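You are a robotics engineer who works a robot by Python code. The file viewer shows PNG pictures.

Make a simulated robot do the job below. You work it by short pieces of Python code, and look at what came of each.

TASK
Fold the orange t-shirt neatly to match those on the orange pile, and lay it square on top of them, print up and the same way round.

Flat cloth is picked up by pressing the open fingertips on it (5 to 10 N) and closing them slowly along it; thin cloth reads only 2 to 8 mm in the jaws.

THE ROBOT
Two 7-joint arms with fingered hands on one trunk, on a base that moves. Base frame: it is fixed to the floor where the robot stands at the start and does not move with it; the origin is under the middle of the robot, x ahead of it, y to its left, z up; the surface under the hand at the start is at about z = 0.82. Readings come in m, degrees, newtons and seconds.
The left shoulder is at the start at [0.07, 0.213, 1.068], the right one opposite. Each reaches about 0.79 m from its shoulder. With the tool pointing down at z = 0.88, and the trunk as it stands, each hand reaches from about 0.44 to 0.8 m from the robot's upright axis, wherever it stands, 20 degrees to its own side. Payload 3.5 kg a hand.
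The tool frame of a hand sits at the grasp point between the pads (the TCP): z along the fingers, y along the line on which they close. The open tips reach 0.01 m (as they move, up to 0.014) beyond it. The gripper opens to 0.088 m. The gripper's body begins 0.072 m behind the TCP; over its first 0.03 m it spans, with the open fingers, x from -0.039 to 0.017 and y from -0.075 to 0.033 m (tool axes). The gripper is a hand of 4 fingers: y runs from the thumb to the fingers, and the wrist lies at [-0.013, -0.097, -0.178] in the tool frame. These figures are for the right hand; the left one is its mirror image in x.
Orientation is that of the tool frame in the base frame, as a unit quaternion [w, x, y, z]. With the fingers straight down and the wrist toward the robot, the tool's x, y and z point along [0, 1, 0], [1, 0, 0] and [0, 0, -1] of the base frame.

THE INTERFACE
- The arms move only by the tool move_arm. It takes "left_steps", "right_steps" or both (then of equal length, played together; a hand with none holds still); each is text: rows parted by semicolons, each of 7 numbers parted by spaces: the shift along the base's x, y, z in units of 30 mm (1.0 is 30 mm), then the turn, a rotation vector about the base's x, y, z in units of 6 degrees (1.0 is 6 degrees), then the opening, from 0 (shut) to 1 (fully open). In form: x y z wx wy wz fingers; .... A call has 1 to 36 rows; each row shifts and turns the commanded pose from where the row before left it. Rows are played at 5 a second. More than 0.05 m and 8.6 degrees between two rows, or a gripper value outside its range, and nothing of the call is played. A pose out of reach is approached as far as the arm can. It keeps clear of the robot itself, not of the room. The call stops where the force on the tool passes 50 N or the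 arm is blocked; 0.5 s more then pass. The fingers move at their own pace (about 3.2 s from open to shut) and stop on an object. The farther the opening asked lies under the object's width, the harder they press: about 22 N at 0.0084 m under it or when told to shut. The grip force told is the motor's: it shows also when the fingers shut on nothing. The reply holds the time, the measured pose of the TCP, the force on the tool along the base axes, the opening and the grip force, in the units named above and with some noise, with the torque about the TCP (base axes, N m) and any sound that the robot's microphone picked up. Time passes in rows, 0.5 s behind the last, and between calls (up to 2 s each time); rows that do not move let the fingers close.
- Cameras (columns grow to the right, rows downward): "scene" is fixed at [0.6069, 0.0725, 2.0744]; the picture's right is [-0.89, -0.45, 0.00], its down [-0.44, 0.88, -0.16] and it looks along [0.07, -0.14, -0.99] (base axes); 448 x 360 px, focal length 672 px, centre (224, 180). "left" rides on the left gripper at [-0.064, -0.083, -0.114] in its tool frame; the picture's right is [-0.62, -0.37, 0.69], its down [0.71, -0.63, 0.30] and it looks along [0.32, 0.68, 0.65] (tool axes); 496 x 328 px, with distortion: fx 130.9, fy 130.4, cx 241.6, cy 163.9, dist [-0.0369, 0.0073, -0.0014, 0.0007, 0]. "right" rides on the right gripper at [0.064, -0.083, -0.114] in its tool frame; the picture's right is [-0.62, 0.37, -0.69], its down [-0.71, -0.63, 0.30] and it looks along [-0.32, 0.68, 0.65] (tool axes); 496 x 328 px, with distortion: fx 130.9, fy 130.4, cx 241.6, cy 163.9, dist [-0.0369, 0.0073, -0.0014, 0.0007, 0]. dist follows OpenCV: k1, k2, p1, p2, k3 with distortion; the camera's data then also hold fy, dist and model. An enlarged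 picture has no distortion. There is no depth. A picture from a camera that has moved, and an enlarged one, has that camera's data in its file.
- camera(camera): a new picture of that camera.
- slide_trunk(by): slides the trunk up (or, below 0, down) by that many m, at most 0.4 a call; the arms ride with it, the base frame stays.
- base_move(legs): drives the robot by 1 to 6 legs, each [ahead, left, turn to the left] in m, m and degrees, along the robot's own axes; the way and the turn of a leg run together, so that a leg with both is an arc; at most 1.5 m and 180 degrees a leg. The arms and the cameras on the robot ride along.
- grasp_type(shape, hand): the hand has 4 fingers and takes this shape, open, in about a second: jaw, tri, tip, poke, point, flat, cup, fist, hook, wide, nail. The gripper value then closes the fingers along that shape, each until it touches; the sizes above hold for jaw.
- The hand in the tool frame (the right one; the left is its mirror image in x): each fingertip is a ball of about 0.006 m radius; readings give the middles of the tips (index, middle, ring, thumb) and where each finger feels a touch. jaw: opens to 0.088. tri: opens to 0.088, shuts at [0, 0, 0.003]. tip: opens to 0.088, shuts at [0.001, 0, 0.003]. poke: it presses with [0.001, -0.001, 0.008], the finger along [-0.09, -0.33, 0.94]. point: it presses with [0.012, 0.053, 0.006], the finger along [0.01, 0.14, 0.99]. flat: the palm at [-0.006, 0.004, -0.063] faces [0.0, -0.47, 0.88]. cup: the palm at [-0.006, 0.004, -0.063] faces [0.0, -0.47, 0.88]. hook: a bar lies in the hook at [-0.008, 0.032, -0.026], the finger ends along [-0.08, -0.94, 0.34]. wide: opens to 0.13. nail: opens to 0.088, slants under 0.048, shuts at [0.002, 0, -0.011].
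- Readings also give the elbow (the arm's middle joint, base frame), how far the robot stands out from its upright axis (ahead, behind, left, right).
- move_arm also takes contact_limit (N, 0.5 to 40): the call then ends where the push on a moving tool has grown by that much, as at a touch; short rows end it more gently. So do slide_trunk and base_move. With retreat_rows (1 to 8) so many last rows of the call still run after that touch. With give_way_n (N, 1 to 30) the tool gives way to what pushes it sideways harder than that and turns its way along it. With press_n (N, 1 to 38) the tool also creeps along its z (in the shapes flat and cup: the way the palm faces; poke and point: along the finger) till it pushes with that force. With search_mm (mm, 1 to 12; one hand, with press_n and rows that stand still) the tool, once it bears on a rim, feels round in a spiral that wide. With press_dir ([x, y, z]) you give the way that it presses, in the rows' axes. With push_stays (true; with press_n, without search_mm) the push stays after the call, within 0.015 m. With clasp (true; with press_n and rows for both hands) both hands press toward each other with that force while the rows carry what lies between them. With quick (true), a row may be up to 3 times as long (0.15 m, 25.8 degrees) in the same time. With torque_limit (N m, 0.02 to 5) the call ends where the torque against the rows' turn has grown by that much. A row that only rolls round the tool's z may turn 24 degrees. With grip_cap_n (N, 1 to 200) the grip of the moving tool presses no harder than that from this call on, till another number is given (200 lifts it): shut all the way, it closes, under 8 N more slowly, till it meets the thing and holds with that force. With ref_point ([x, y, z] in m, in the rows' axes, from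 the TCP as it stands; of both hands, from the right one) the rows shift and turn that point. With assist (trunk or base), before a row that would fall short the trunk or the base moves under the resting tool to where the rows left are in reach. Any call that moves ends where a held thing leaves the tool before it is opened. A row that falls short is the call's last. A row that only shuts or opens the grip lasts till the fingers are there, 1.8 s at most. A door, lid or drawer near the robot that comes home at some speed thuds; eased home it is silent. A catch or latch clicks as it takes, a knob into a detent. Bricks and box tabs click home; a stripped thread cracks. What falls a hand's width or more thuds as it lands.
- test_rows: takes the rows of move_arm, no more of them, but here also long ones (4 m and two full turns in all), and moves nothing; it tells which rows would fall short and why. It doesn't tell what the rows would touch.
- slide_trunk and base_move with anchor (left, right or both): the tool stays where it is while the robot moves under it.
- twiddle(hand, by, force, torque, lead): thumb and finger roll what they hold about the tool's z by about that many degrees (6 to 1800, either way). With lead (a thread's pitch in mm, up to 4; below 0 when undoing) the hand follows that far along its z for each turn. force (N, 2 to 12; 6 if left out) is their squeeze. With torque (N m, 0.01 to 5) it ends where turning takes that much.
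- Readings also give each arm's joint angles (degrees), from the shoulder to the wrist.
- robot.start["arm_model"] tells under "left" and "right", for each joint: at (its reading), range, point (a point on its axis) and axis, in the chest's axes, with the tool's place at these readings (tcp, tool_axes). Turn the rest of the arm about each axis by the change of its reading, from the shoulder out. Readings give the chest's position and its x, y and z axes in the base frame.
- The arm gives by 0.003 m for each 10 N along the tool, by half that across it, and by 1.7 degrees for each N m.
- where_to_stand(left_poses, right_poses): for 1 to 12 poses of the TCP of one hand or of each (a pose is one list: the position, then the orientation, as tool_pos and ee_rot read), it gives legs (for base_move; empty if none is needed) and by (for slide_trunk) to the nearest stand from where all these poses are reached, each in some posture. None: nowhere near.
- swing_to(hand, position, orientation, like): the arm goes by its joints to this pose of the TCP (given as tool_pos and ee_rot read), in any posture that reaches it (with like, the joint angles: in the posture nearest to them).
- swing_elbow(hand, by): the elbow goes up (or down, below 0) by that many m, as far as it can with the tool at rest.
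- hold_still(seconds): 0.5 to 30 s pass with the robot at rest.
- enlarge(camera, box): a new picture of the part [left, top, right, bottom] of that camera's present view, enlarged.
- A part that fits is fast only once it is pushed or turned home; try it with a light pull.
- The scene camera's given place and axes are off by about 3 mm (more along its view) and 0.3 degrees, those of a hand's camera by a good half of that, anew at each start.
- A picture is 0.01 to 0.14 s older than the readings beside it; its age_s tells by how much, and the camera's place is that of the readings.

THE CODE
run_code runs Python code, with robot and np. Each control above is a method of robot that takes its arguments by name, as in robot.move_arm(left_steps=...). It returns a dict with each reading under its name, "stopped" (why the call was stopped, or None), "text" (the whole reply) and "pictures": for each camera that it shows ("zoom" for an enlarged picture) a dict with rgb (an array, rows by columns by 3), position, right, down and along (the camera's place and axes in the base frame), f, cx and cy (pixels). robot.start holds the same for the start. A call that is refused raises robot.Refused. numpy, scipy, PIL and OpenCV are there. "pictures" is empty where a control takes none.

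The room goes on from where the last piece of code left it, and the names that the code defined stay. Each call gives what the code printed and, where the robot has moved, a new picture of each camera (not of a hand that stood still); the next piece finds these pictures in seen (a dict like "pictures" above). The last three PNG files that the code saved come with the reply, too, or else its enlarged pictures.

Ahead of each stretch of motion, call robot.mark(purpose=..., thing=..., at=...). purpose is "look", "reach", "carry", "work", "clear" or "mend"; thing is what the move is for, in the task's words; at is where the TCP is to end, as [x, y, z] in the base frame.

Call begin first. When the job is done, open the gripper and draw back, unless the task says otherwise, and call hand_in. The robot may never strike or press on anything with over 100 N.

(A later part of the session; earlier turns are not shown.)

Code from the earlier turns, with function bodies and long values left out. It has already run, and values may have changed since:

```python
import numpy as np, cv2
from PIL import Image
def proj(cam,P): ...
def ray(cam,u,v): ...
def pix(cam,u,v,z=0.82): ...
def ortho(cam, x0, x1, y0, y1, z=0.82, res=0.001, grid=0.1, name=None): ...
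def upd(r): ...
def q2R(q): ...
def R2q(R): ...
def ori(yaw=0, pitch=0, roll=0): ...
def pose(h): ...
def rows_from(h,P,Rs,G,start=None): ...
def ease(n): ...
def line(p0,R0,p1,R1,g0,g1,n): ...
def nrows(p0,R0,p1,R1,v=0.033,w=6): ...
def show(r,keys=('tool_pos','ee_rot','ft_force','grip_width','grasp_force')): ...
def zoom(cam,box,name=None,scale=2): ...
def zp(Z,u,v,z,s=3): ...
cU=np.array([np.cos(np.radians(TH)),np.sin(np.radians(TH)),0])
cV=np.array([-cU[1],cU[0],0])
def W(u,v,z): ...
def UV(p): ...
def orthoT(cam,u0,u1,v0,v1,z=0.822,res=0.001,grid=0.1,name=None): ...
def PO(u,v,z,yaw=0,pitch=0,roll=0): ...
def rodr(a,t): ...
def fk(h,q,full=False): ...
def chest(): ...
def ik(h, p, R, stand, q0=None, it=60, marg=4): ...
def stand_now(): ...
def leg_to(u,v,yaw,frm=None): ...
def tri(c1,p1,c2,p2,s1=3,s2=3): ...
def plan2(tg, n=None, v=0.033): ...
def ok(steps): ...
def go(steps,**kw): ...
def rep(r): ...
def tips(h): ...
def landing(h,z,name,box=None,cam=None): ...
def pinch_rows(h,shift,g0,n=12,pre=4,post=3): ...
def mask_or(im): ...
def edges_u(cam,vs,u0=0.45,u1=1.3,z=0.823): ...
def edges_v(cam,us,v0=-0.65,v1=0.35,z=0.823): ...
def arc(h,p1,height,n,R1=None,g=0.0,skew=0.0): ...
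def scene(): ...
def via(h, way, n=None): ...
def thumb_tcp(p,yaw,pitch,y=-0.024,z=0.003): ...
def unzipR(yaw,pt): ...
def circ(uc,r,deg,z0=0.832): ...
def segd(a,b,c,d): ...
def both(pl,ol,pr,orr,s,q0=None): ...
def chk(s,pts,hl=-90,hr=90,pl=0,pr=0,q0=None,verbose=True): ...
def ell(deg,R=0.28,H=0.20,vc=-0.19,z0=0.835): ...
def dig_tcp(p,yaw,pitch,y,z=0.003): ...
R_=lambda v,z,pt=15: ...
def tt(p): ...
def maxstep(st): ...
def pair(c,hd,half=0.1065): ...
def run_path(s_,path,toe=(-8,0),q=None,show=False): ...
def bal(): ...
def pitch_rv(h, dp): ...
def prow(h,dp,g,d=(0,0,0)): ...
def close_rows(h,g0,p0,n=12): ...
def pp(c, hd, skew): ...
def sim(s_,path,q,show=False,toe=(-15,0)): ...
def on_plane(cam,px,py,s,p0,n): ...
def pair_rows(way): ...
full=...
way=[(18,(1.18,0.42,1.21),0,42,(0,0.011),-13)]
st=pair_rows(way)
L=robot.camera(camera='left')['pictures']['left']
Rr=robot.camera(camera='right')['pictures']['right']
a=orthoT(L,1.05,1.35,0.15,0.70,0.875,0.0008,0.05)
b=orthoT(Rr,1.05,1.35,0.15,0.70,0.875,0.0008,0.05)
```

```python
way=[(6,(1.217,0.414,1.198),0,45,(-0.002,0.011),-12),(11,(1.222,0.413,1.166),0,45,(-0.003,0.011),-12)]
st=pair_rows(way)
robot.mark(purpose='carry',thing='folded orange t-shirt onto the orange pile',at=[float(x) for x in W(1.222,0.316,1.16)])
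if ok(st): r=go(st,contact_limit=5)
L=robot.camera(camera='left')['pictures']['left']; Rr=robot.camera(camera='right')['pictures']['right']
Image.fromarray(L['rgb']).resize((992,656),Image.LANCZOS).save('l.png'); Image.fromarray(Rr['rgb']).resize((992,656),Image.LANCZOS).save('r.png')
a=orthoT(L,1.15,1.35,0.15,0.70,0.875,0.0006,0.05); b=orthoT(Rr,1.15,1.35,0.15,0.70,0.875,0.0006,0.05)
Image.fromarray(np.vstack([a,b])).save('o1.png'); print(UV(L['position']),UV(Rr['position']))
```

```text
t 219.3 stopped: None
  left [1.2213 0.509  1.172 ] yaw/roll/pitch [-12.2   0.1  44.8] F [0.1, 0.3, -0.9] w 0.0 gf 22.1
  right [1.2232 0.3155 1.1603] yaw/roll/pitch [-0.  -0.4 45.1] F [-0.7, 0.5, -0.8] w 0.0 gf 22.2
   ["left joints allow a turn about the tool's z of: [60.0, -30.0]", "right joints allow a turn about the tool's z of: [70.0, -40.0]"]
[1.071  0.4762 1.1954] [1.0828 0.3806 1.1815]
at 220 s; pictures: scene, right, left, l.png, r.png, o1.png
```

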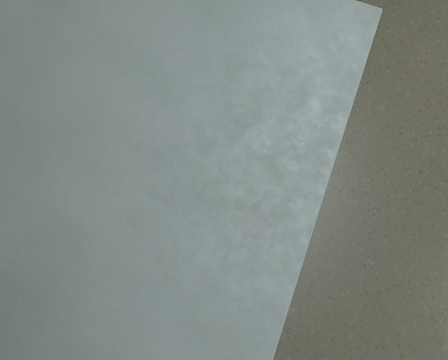

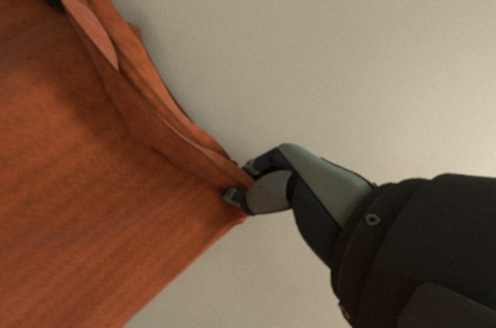

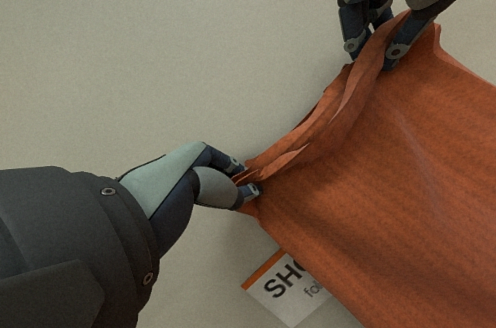

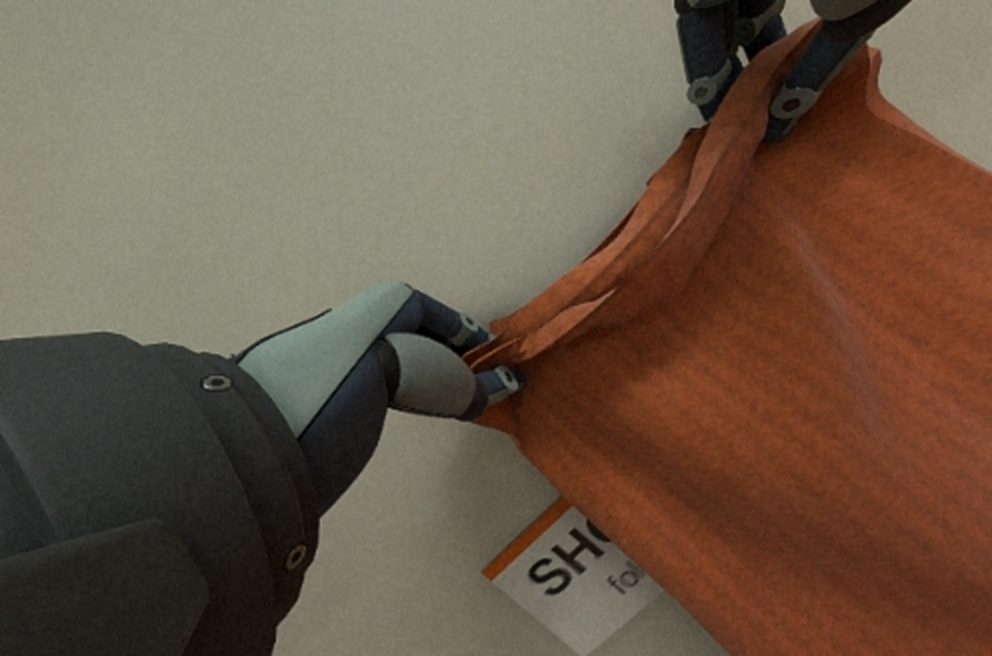

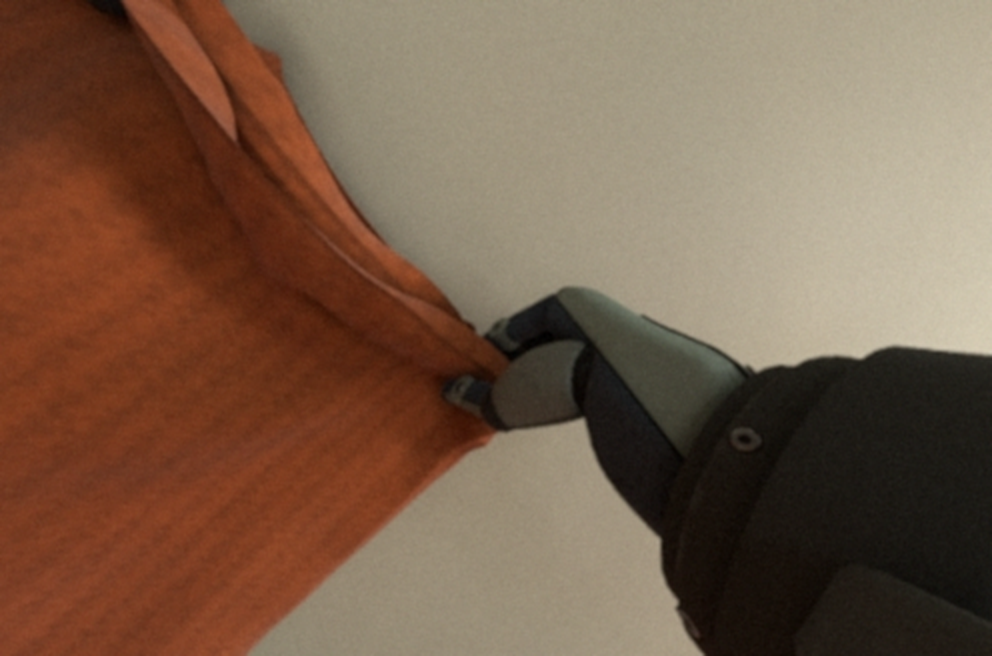

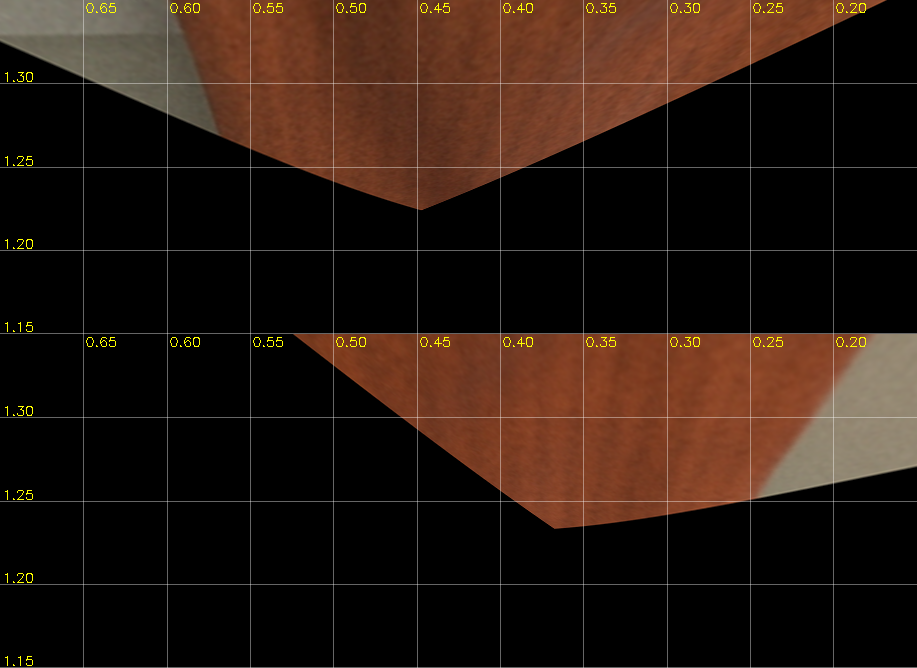

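```python
way=[(3,(1.212,0.413,1.152),0,44,(-0.003,0.011),-12),(9,(1.158,0.413,1.122),0,32,(-0.004,0.010),-12)]
st=pair_rows(way); print(maxstep(st))
robot.mark(purpose='carry',thing='folded orange t-shirt onto the orange pile',at=[float(x) for x in W(0.957,0.315,0.892)])
if ok(st): r=go(st)
def look(z=0.875,u0=1.05,u1=1.33,res=0.0006):
    global L,Rr
    L=robot.camera(camera='left')['pictures']['left']; Rr=robot.camera(camera='right')['pictures']['right']
    Image.fromarray(L['rgb']).resize((992,656),Image.LANCZOS).save('l.png'); Image.fromarray(Rr['rgb']).resize((992,656),Image.LANCZOS).save('r.png')
    a=orthoT(L,u0,u1,0.18,0.66,z,res,0.05); b=orthoT(Rr,u0,u1,0.18,0.66,z,res,0.05)
    Image.fromarray(np.hstack([a,b])).save('o1.png'); print(UV(L['position']),UV(Rr['position']))
look()
```

```text
{'left_steps': (9, np.float64(0.0141), np.float64(2.83)), 'right_steps': (9, np.float64(0.0138), np.float64(2.81))}
t 222.7 stopped: None
  left [1.1557 0.5111 1.1271] yaw/roll/pitch [-12.2  -0.1  32.2] F [-0.1, 0.0, -1.1] w 0.0 gf 22.2
  right [1.16   0.3157 1.1171] yaw/roll/pitch [ 0.1  0.3 32.1] F [-0.2, 0.7, -0.7] w 0.0 gf 22.4
   ["left joints allow a turn about the tool's z of: [90.0, -40.0]", "right joints allow a turn about the tool's z of: [80.0, -70.0]"]
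[1.0138 0.4762 1.1807] [1.028  0.3798 1.1698]
at 223 s; pictures: scene, right, left, l.png, r.png, o1.png
```

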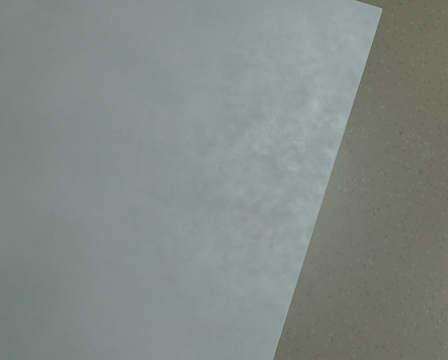

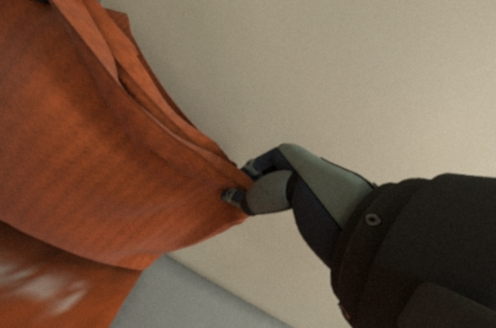

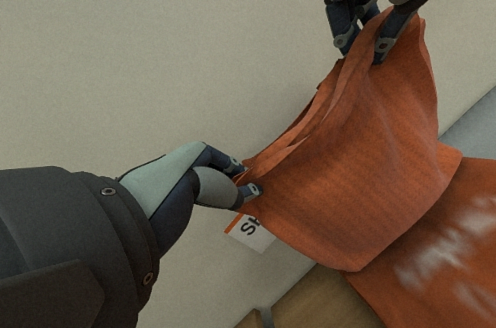

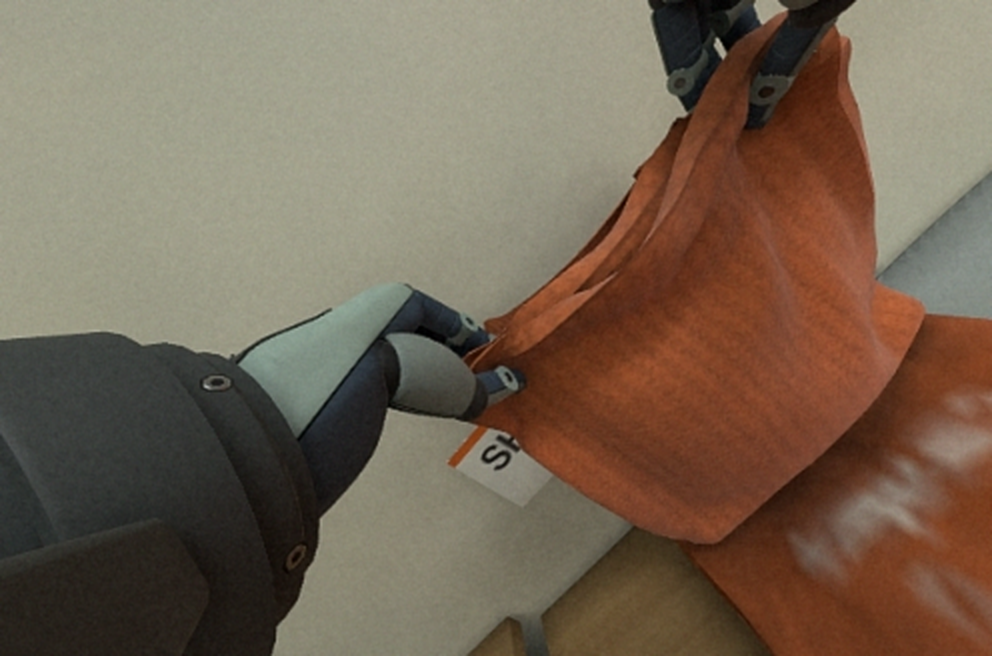

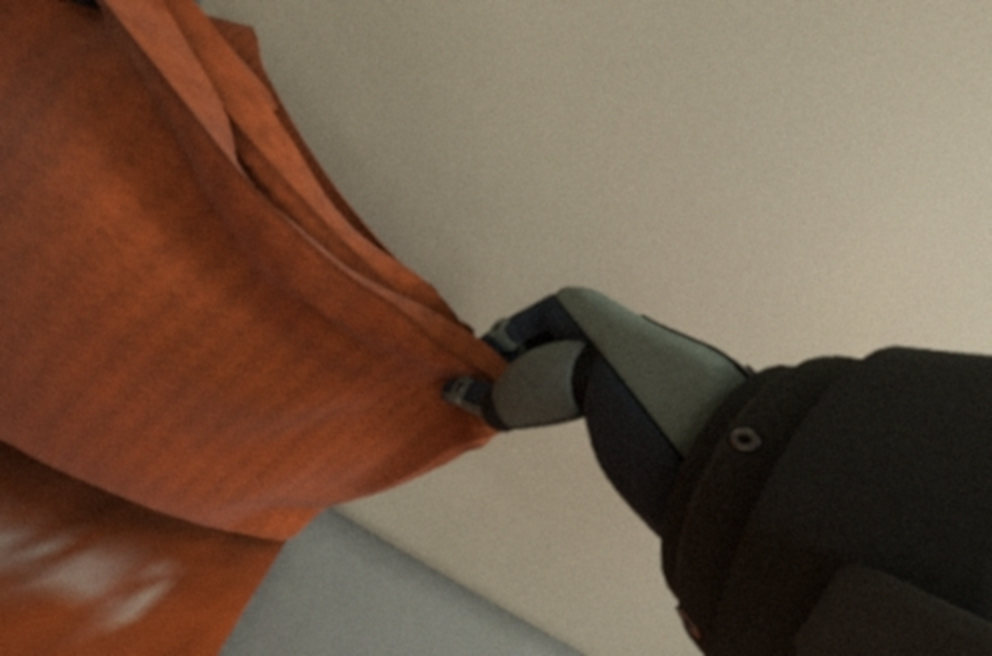

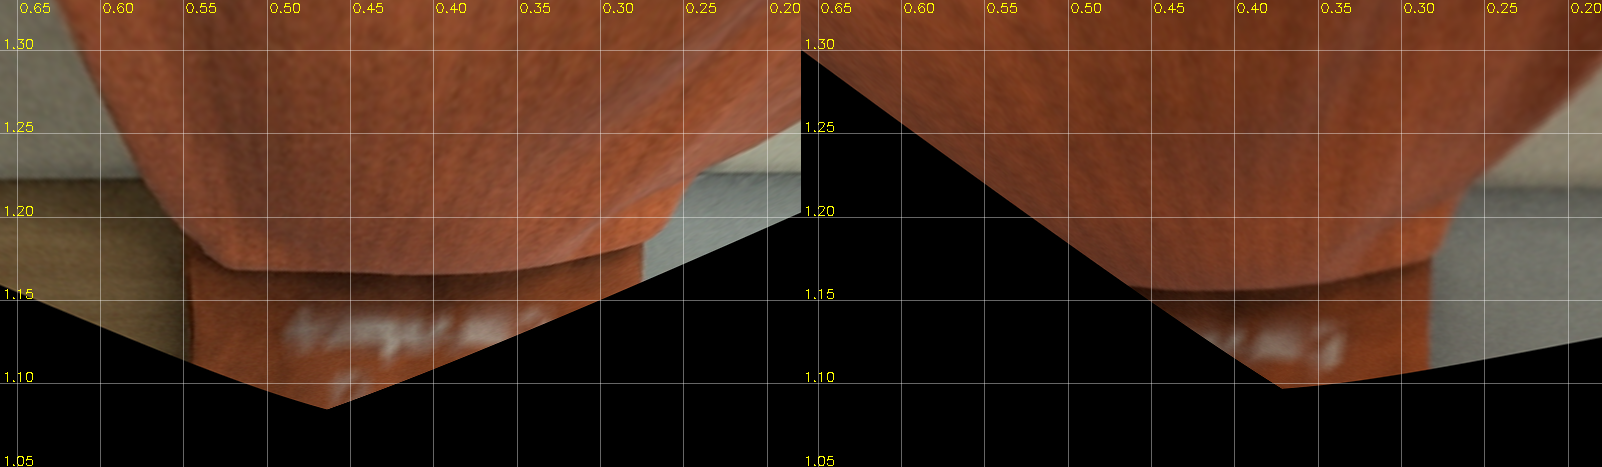

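```python
ZL=zoom('left',[300,90,496,300],'zl.png',2); ZR=zoom('right',[0,190,230,328],'zr.png',2)
# rectified views on a vertical plane, for comparing the two cameras
def vplane(cam,u,v0,v1,z0,z1,res=0.0005):
    vs=np.arange(v1,v0,-res); zs=np.arange(z1,z0,-res); Zg,V=np.meshgrid(zs,vs,indexing='ij')
    P=u*np.array(cU)[None,None,:]+V[...,None]*np.array(cV)+Zg[...,None]*np.array([0,0,1.])
    uv=np.nan_to_num(proj(cam,P),nan=-1e4).astype(np.float32)
    return cv2.remap(cam['rgb'],uv[...,0],uv[...,1],cv2.INTER_CUBIC)
Image.fromarray(np.hstack([vplane(ZL,1.18,0.22,0.60,0.82,1.10),vplane(ZR,1.18,0.22,0.60,0.82,1.10)])).save('o1.png')
```

```text
at 223 s; pictures: zl.png, zr.png, o1.png
```

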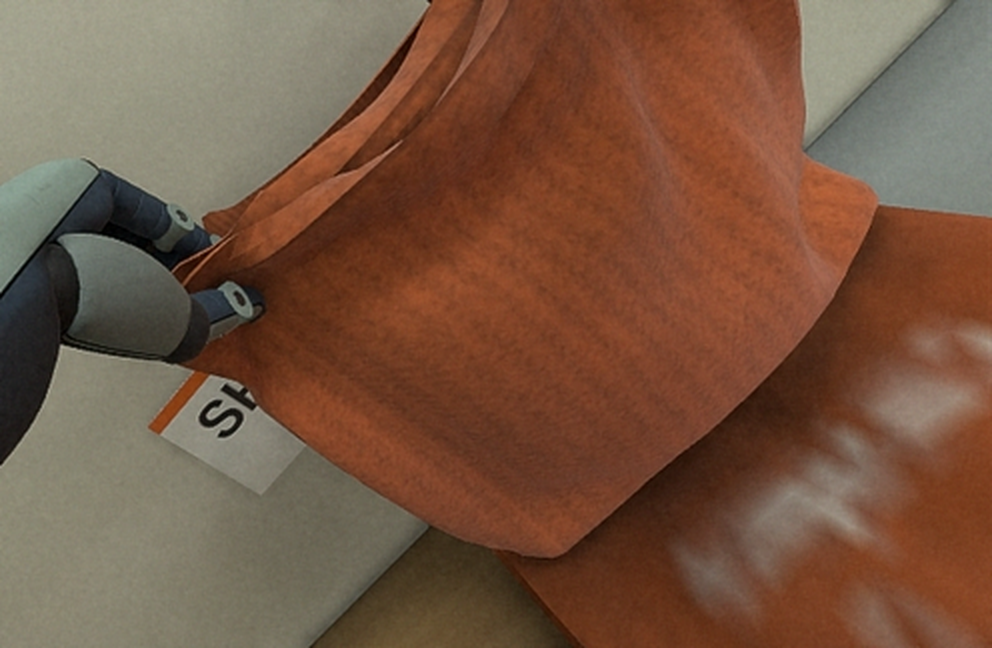

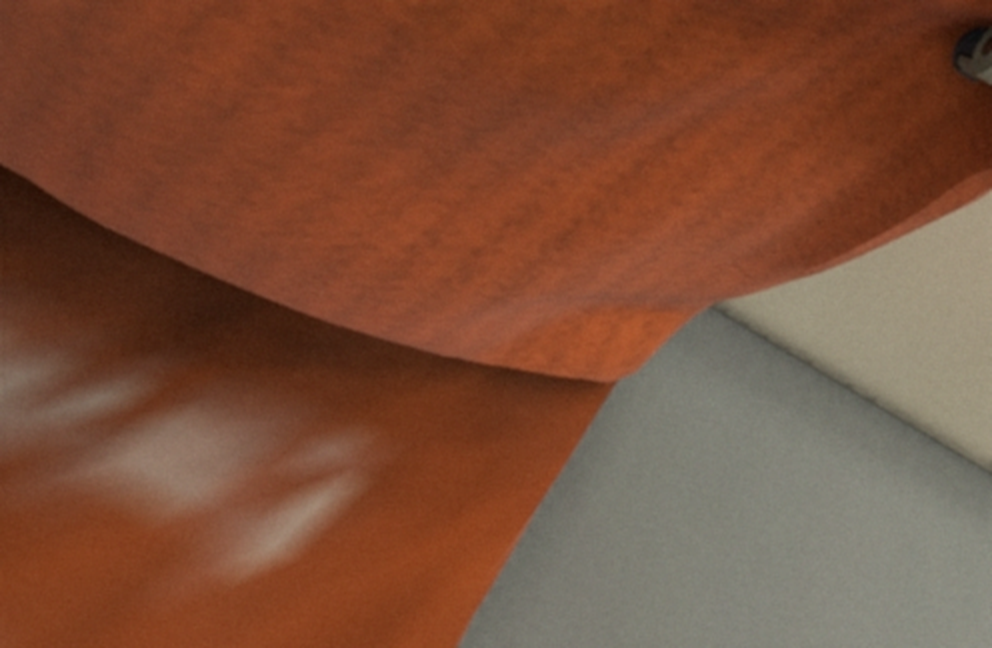

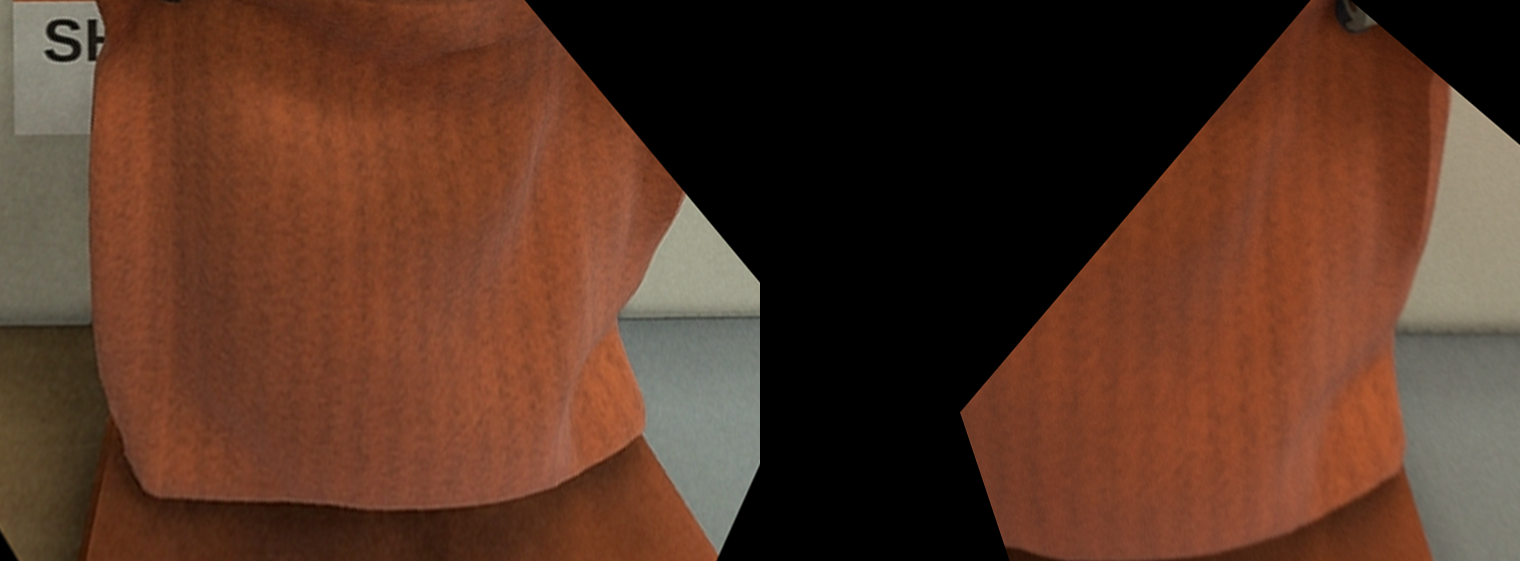

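```python
def box_for(cam,pts,m=4):
    q=proj(cam,np.array([W(*p) for p in pts])); H,Wd=cam['rgb'].shape[:2]
    return [int(max(0,q[:,0].min()-m)),int(max(0,q[:,1].min()-m)),int(min(Wd,q[:,0].max()+m)),int(min(H,q[:,1].max()+m))]
pts=[(1.11,0.33,0.875),(1.11,0.45,0.875),(1.18,0.27,0.875),(1.19,0.27,1.0),(1.18,0.45,1.0),(1.17,0.45,0.875)]
bl,br=box_for(L,pts),box_for(Rr,pts); print(bl,br)
AL=zoom('left',bl); AR=zoom('right',br)
def rect(cam,c0,a,b,n1,n2,res):
    X,Y=np.meshgrid((np.arange(n1)-n1/2)*res,(np.arange(n2)-n2/2)*res)
    P=c0+X[...,None]*a+Y[...,None]*b
    uv=np.nan_to_num(proj(cam,P),nan=-1e4).astype(np.float32)
    g=cam['rgb'][...,0].astype(np.float32)
    return cv2.remap(g,uv[...,0],uv[...,1],cv2.INTER_CUBIC),P
# common plane: facing the cameras, through the packet's foot
c0=W(1.175,0.38,0.93); view=c0-(L['position']+Rr['position'])/2; view/=np.linalg.norm(view)
def match_grid(c0,a,b,n1=520,n2=460,res=0.0005,win=28,sr=(30,22)):
    A,P=rect(AL,c0,a,b,n1,n2,res); B,_=rect(AR,c0,a,b,n1,n2,res)
    hp=lambda x: cv2.GaussianBlur(x,(0,0),1.2)-cv2.GaussianBlur(x,(0,0),5)
    va=cv2.erode((A>5).astype(np.uint8),np.ones((15,15))); vb=cv2.erode((B>5).astype(np.uint8),np.ones((15,15)))
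    A2,B2=hp(A),hp(B); out=[]
    for y in range(win+sr[1],n2-win-sr[1],16):
        for x in range(win+sr[0],n1-win-sr[0],30):
            if not va[y-win//2:y+win//2,x-win:x+win].all(): continue
            T=A2[y-win//2:y+win//2,x-win:x+win]; S=B2[y-win//2-sr[1]:y+win//2+sr[1],x-win-sr[0]:x+win+sr[0]]
            m=cv2.matchTemplate(S,T,cv2.TM_CCOEFF_NORMED); _,mx,_,loc=cv2.minMaxLoc(m)
            dx,dy=loc[0]-sr[0],loc[1]-sr[1]
            if mx<0.55 or not vb[y+dy,x+dx]: continue
            d1=P[y,x]-AL['position']; d2=P[y+dy,x+dx]-AR['position']
            t=np.linalg.lstsq(np.stack([d1,-d2],1),AR['position']-AL['position'],rcond=None)[0]
            p1=AL['position']+t[0]*d1; p2=AR['position']+t[1]*d2
            out.append([*UV((p1+p2)/2),mx,np.linalg.norm(p1-p2),x,y])
    return np.array(out),A,B
o,A,B=match_grid(W(1.18,0.38,0.94),-np.array(cV),np.array([0,0,-1.]),sr=(45,25))
print(len(o))
for x in np.unique(o[:,5]):
    s_=o[o[:,5]==x]; print('v~%.3f'%np.median(s_[:,1]),' '.join(f'({a[0]:.3f},{a[2]:.3f})' for a in s_ if a[4]<0.006))
Image.fromarray(np.clip(np.hstack([A,B])*1.4,0,255).astype(np.uint8)).save('o1.png')
```

```text
[334, 97, 496, 286] [0, 155, 202, 318]
46
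v~0.431 (1.173,0.990)
v~0.417 (1.172,0.924)
v~0.385 (1.207,0.900)
v~0.367 (1.147,1.055) (1.185,0.993) (1.179,0.969)
v~0.377 (1.146,1.056) (1.146,1.050) (1.183,1.003) (1.151,0.980)
v~0.336 (1.153,1.015) (1.149,0.983) (1.173,0.931) (1.197,0.877)
v~0.341 (1.154,1.034) (1.154,1.028) (1.152,1.016) (1.152,1.010) (1.151,0.972) (1.174,0.930) (1.165,0.925) (1.200,0.825) (1.203,0.809) (1.222,0.764)
v~0.318 (1.155,1.040) (1.155,1.033) (1.153,1.015) (1.186,0.880) (1.197,0.821) (1.204,0.799)
v~0.288 (1.189,0.924) (1.184,0.922) (1.181,0.868)
at 223 s; pictures: o1.png
```

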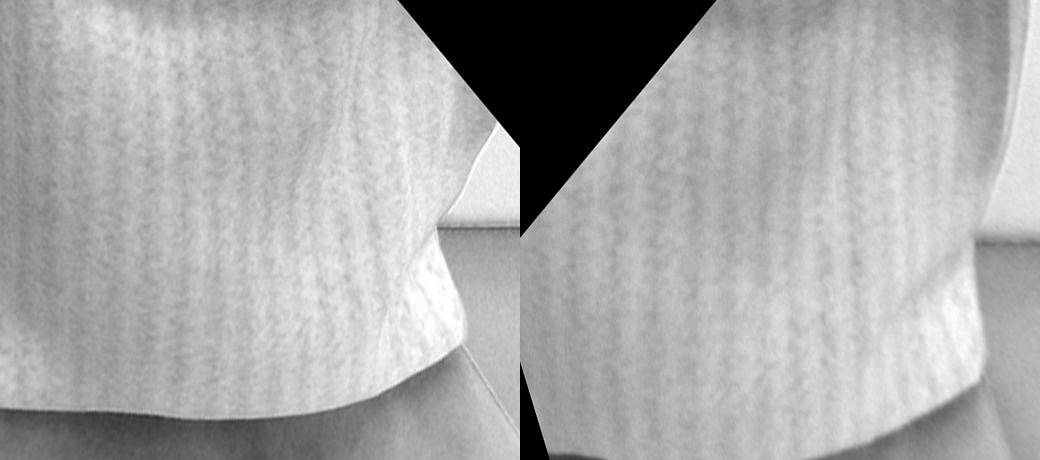

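```python
def tiles(h,box,w=83,hh=55):
    out=[]
    xs=np.linspace(box[0],max(box[0],box[2]-w),max(1,int(np.ceil((box[2]-box[0]-w)/(w*0.62)))+1)); ys=np.linspace(box[1],max(box[1],box[3]-hh),max(1,int(np.ceil((box[3]-box[1]-hh)/(hh*0.62)))+1))
    for y in ys:
        for x in xs: out.append(robot.enlarge(camera=h,box=[int(x),int(y),int(x)+w,int(y)+hh])['pictures']['zoom'])
    return out
def mosaic(ts,D):
    # D: unit directions (H,W,3); returns red channel and colour
    acc=np.zeros(D.shape[:2]+(3,),np.float32); wt=np.zeros(D.shape[:2],np.float32)
    for t in ts:
        uv=np.nan_to_num(proj(t,t['position']+D),nan=-1e4).astype(np.float32); H,Wd=t['rgb'].shape[:2]
        w=np.clip(np.minimum(np.minimum(uv[...,0],Wd-1-uv[...,0]),np.minimum(uv[...,1],H-1-uv[...,1]))/40,0,1)**2
        acc+=w[...,None]*cv2.remap(t['rgb'],uv[...,0],uv[...,1],cv2.INTER_CUBIC); wt+=w
    return acc/np.maximum(wt,1e-6)[...,None],wt>1e-3
pts=[(1.12,0.33,0.875),(1.12,0.43,0.875),(1.18,0.27,0.875),(1.19,0.27,0.98),(1.17,0.45,0.98),(1.16,0.45,0.875)]
bl,br=box_for(L,pts),box_for(Rr,pts); print(bl,br)
TL=tiles('left',bl); TR=tiles('right',br); print(len(TL),len(TR))
pL,pR=TL[0]['position'],TR[0]['position']; Bv=pR-pL; Bn=np.linalg.norm(Bv); ex=Bv/Bn
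ez=W(1.17,0.38,0.92)-(pL+pR)/2; ez-=ex*(ez@ex); ez/=np.linalg.norm(ez); ey=np.cross(ez,ex)
FF=700; X,Y=np.meshgrid(np.arange(-350,650),np.arange(-260,200))
D=X[...,None]/FF*ex+Y[...,None]/FF*ey+ez
ML,vL=mosaic(TL,D); MR,vR=mosaic(TR,D)
def enh(M,v):
    g=M[...,0]; b=cv2.GaussianBlur(g*v,(0,0),25)/np.maximum(cv2.GaussianBlur(v.astype(np.float32),(0,0),25),1e-3)
    return (np.clip(128+5*(g-b),0,255)*v).astype(np.uint8)
Image.fromarray(np.vstack([enh(ML,vL),enh(MR,vR)])).save('o1.png')
Image.fromarray(np.clip(np.vstack([ML,MR])*1.3,0,255).astype(np.uint8)).save('o2.png')
```

```text
[347, 106, 496, 266] [0, 168, 194, 306]
15 16
at 223 s; pictures: o1.png, o2.png
```

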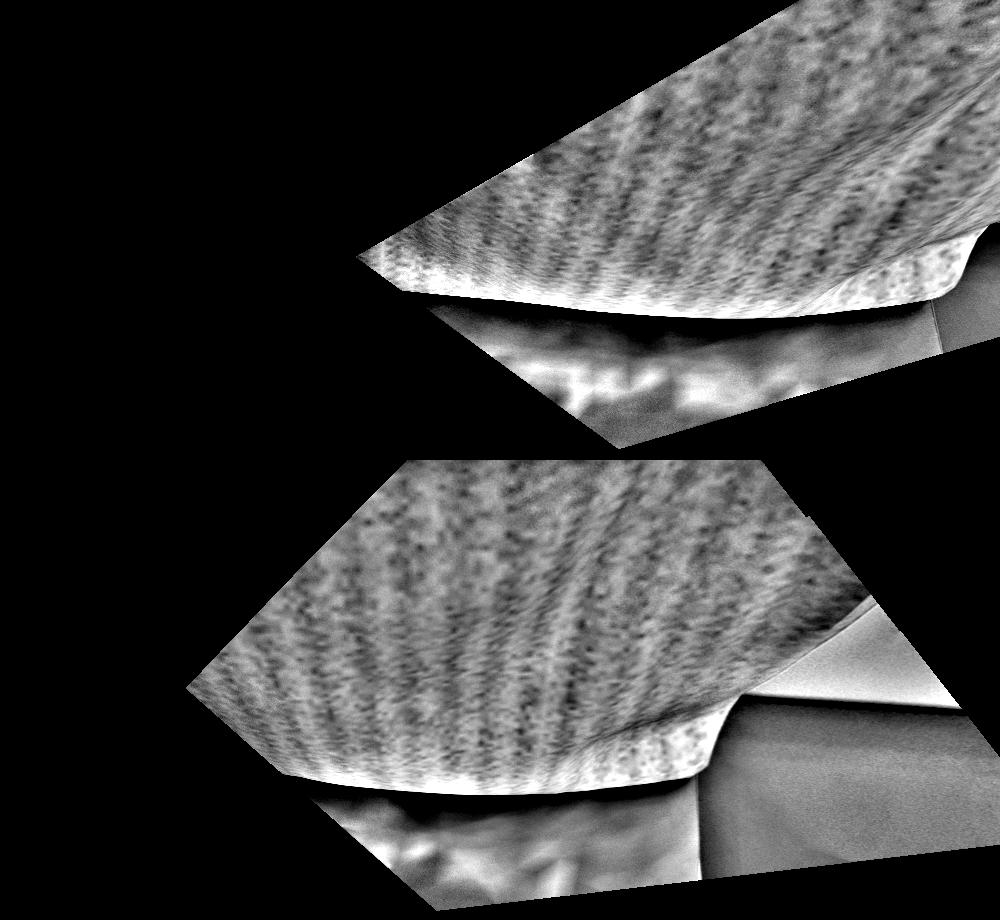

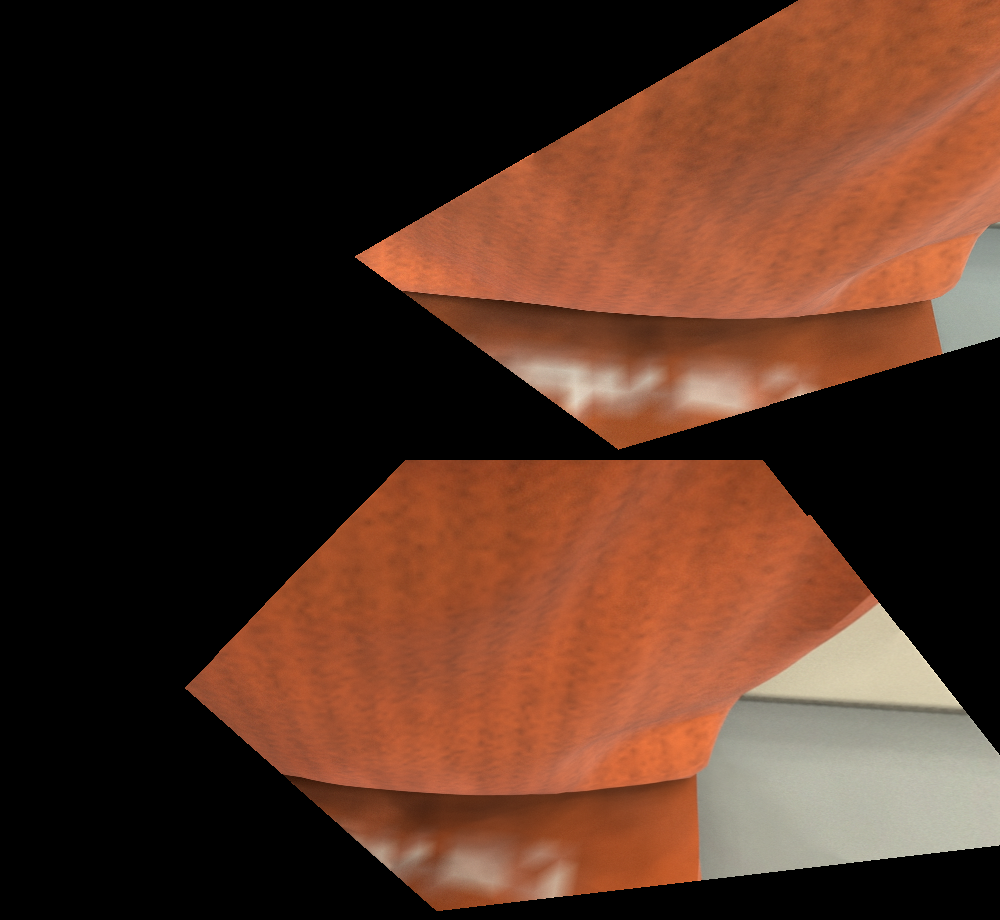

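```python
def hp(M,v,s1=1.2,s2=6):
    g=M[...,0]; vf=v.astype(np.float32); b=cv2.GaussianBlur(g*vf,(0,0),s2)/np.maximum(cv2.GaussianBlur(vf,(0,0),s2),1e-3)
    x=cv2.GaussianBlur((g-b)*vf,(0,0),s1); n=np.sqrt(cv2.GaussianBlur(x*x,(0,0),6))+0.3
    return (x/n*cv2.erode(v.astype(np.uint8),np.ones((7,7)))).astype(np.float32)
hL,hR=hp(ML,vL),hp(MR,vR)
Xg,Yg=np.meshgrid(np.arange(1000,dtype=np.float32),np.arange(460,dtype=np.float32))
def sweep(k,slopes=(0,-0.25,-0.5,-0.75),ds=np.arange(190,420,1.5),sig=(12,5)):
    best=np.full(hL.shape,-1,np.float32); bd=np.zeros(hL.shape,np.float32)
    for sl in slopes:
        for d in np.arange(150,470,1.5):
            dd=(d+sl*(Yg-280)).astype(np.float32)
            Wp=cv2.remap(hL,Xg+dd,Yg-k*dd,cv2.INTER_LINEAR)
            c=cv2.GaussianBlur(Wp*hR,(0,0),sig[0],sigmaY=sig[1]); c[(dd<200)|(dd>430)]=-1
            m=c>best; best[m]=c[m]; bd[m]=dd[m]
    return best,bd
res_={}
for k in (0.055,0.062,0.069,0.076):
    b,d=sweep(k,slopes=(-0.5,)); res_[k]=np.mean(np.sort(b[150:320,330:650].ravel())[-20000:]); print(k,res_[k])
k=max(res_,key=res_.get); best,bd=sweep(k)
pRc=pR-k*Bn*ey*0.5; dep=FF*Bn/bd
P3=pRc+D*dep[...,None]; Puv=np.stack([P3@np.array(cU),P3@np.array(cV),P3[...,2]],-1)
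for x in (330,380,430,480,530,580,630,680):
    print(x,' '.join(f'({Puv[y,x,0]:.3f},{Puv[y,x,2]:.3f})' for y in list(range(120,330,18))+[400,415] if best[y,x]>0.45),' v',Puv[280,x,1].round(3))
vis=cv2.applyColorMap(np.clip((Puv[...,0]-1.12)/0.1*255,0,255).astype(np.uint8),cv2.COLORMAP_JET)[...,::-1].copy(); vis[best<0.42]=0
Image.fromarray(vis).save('o1.png')
```

```text
0.055 0.569041
0.062 0.68915606
0.069 0.53498316
0.076 0.42919287
330 (1.138,1.045) (1.136,1.041) (1.133,1.013) (1.133,1.004) (1.132,0.995) (1.132,0.984) (1.131,0.973) (1.132,0.957) (1.146,0.912)  v 0.424
380 (1.137,1.040) (1.151,1.015) (1.137,1.018) (1.138,1.008) (1.136,0.990) (1.136,0.980) (1.135,0.970) (1.134,0.958)  v 0.409
430 (1.140,1.044) (1.142,1.003) (1.142,0.992) (1.142,0.983) (1.140,0.974) (1.139,0.965) (1.137,0.955) (1.124,0.885) (1.118,0.886)  v 0.393
480 (1.141,1.043) (1.140,1.038) (1.147,0.997) (1.147,0.987) (1.146,0.978) (1.144,0.970) (1.142,0.961) (1.140,0.951) (1.127,0.885) (1.120,0.887)  v 0.377
530 (1.210,0.954) (1.151,1.002) (1.150,0.994) (1.148,0.987) (1.147,0.978) (1.145,0.970) (1.144,0.961) (1.129,0.886)  v 0.36
580 (1.153,1.023) (1.154,1.016) (1.153,1.009) (1.151,1.003) (1.149,0.996) (1.148,0.989) (1.147,0.981) (1.146,0.971)  v 0.344
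630 (1.152,1.011) (1.150,1.005) (1.150,0.997) (1.163,0.944) (1.184,0.858)  v 0.319
680 (1.171,0.919) (1.183,0.863)  v 0.3
at 223 s; pictures: o1.png
```

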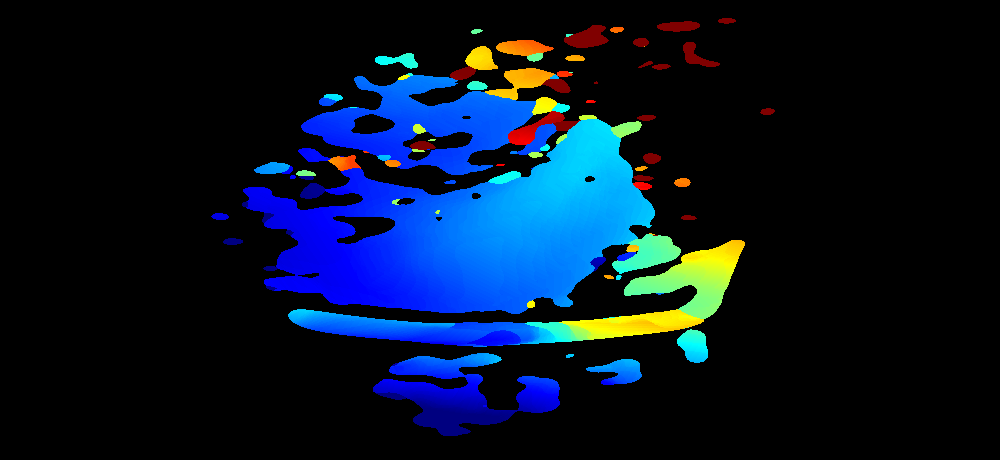

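```python
way=[(6,(1.092,0.413,1.078),0,32,(-0.006,0.008),-13),(12,(1.035,0.4125,1.015),0,32,(-0.008,0.005),-14),(19,(0.985,0.412,0.948),0,32,(-0.010,0.001),-15)]
st=pair_rows(way); print(maxstep(st))
if ok(st): r=go(st)
look(0.885,0.85,1.30,0.0006)
```

```text
{'left_steps': (19, np.float64(0.0175), np.float64(0.19)), 'right_steps': (19, np.float64(0.017), np.float64(0.08))}
t 227.4 stopped: None
  left [0.9794 0.5085 0.9484] yaw/roll/pitch [-15.   -0.1  31.9] F [0.4, 0.2, -0.1] w 0.0 gf 22.4
  right [0.9892 0.3145 0.9484] yaw/roll/pitch [-0.3  0.1 31.6] F [-0.4, 0.6, 0.0] w 0.0 gf 21.9
   ["left joints allow a turn about the tool's z of: [20.0, -10.0]", "right joints allow a turn about the tool's z of: [30.0, -180.0]"]
[0.8357 0.4814 1.0026] [0.8581 0.3799 1.0018]
at 228 s; pictures: scene, right, left, l.png, r.png, o1.png
```

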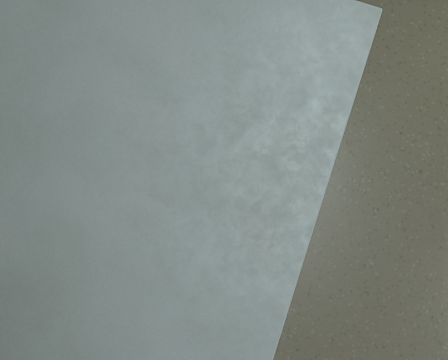

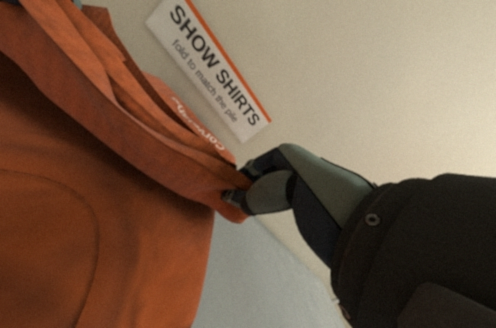

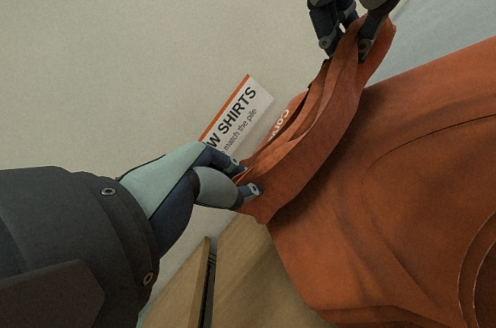

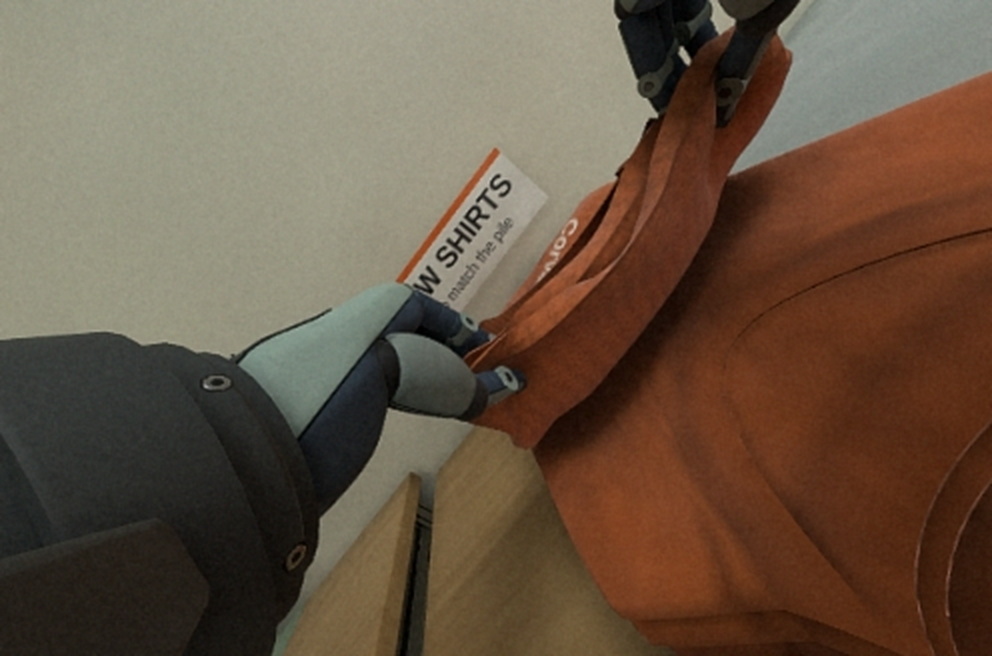

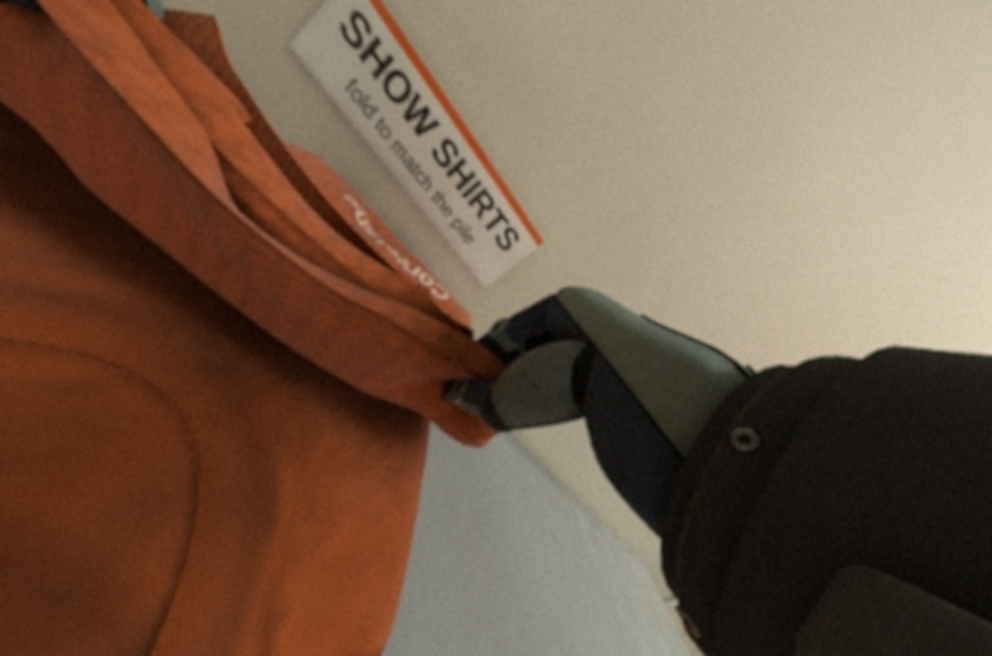

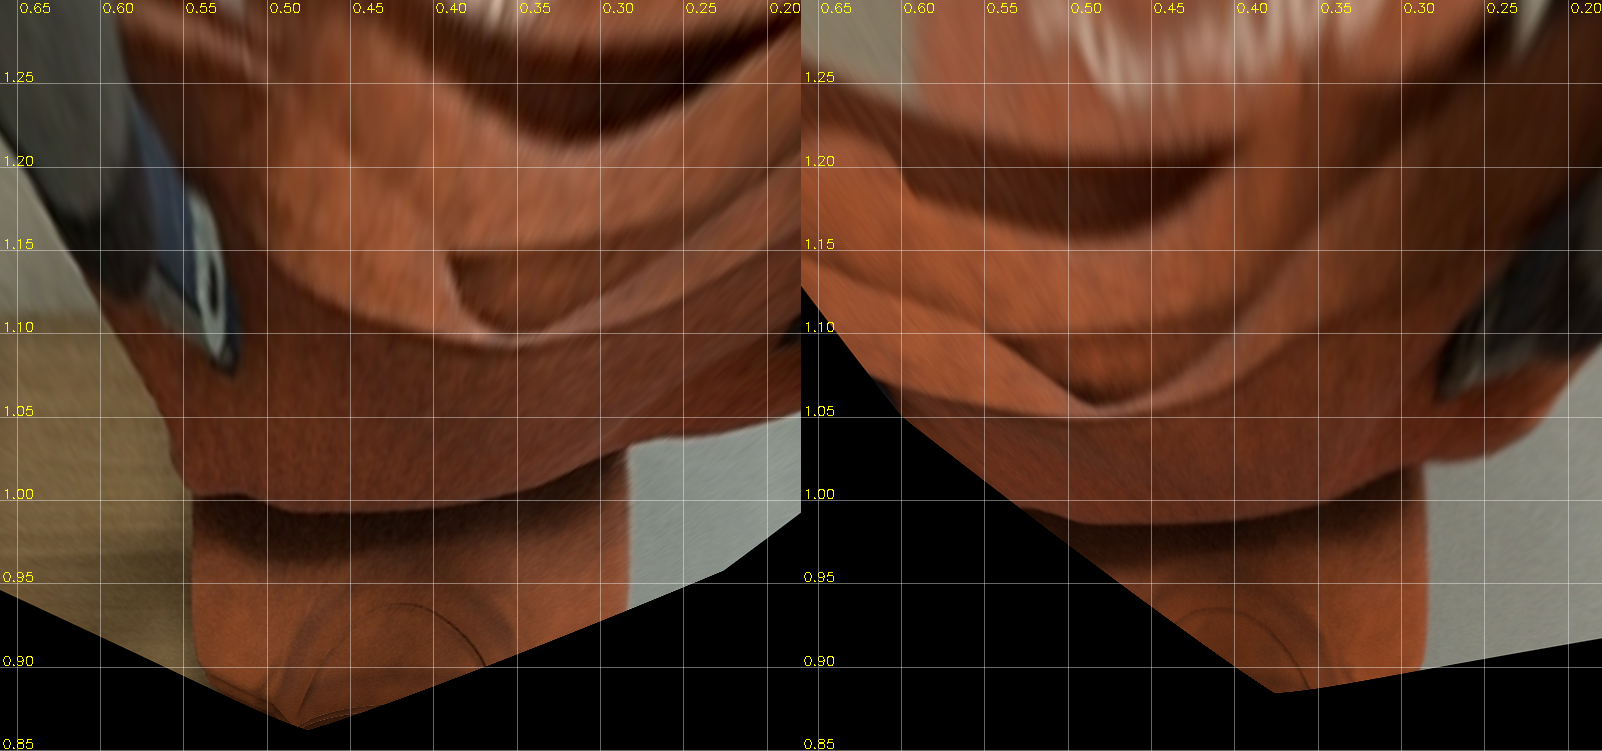

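```python
ZL=zoom('left',[245,80,328,160],'zl.png',2); ZR=zoom('right',[135,65,245,175],'zr.png',2)
ZL2=zoom('left',[260,200,496,328],'zl2.png',2)
```

```text
at 228 s; pictures: zl.png, zr.png, zl2.png
```

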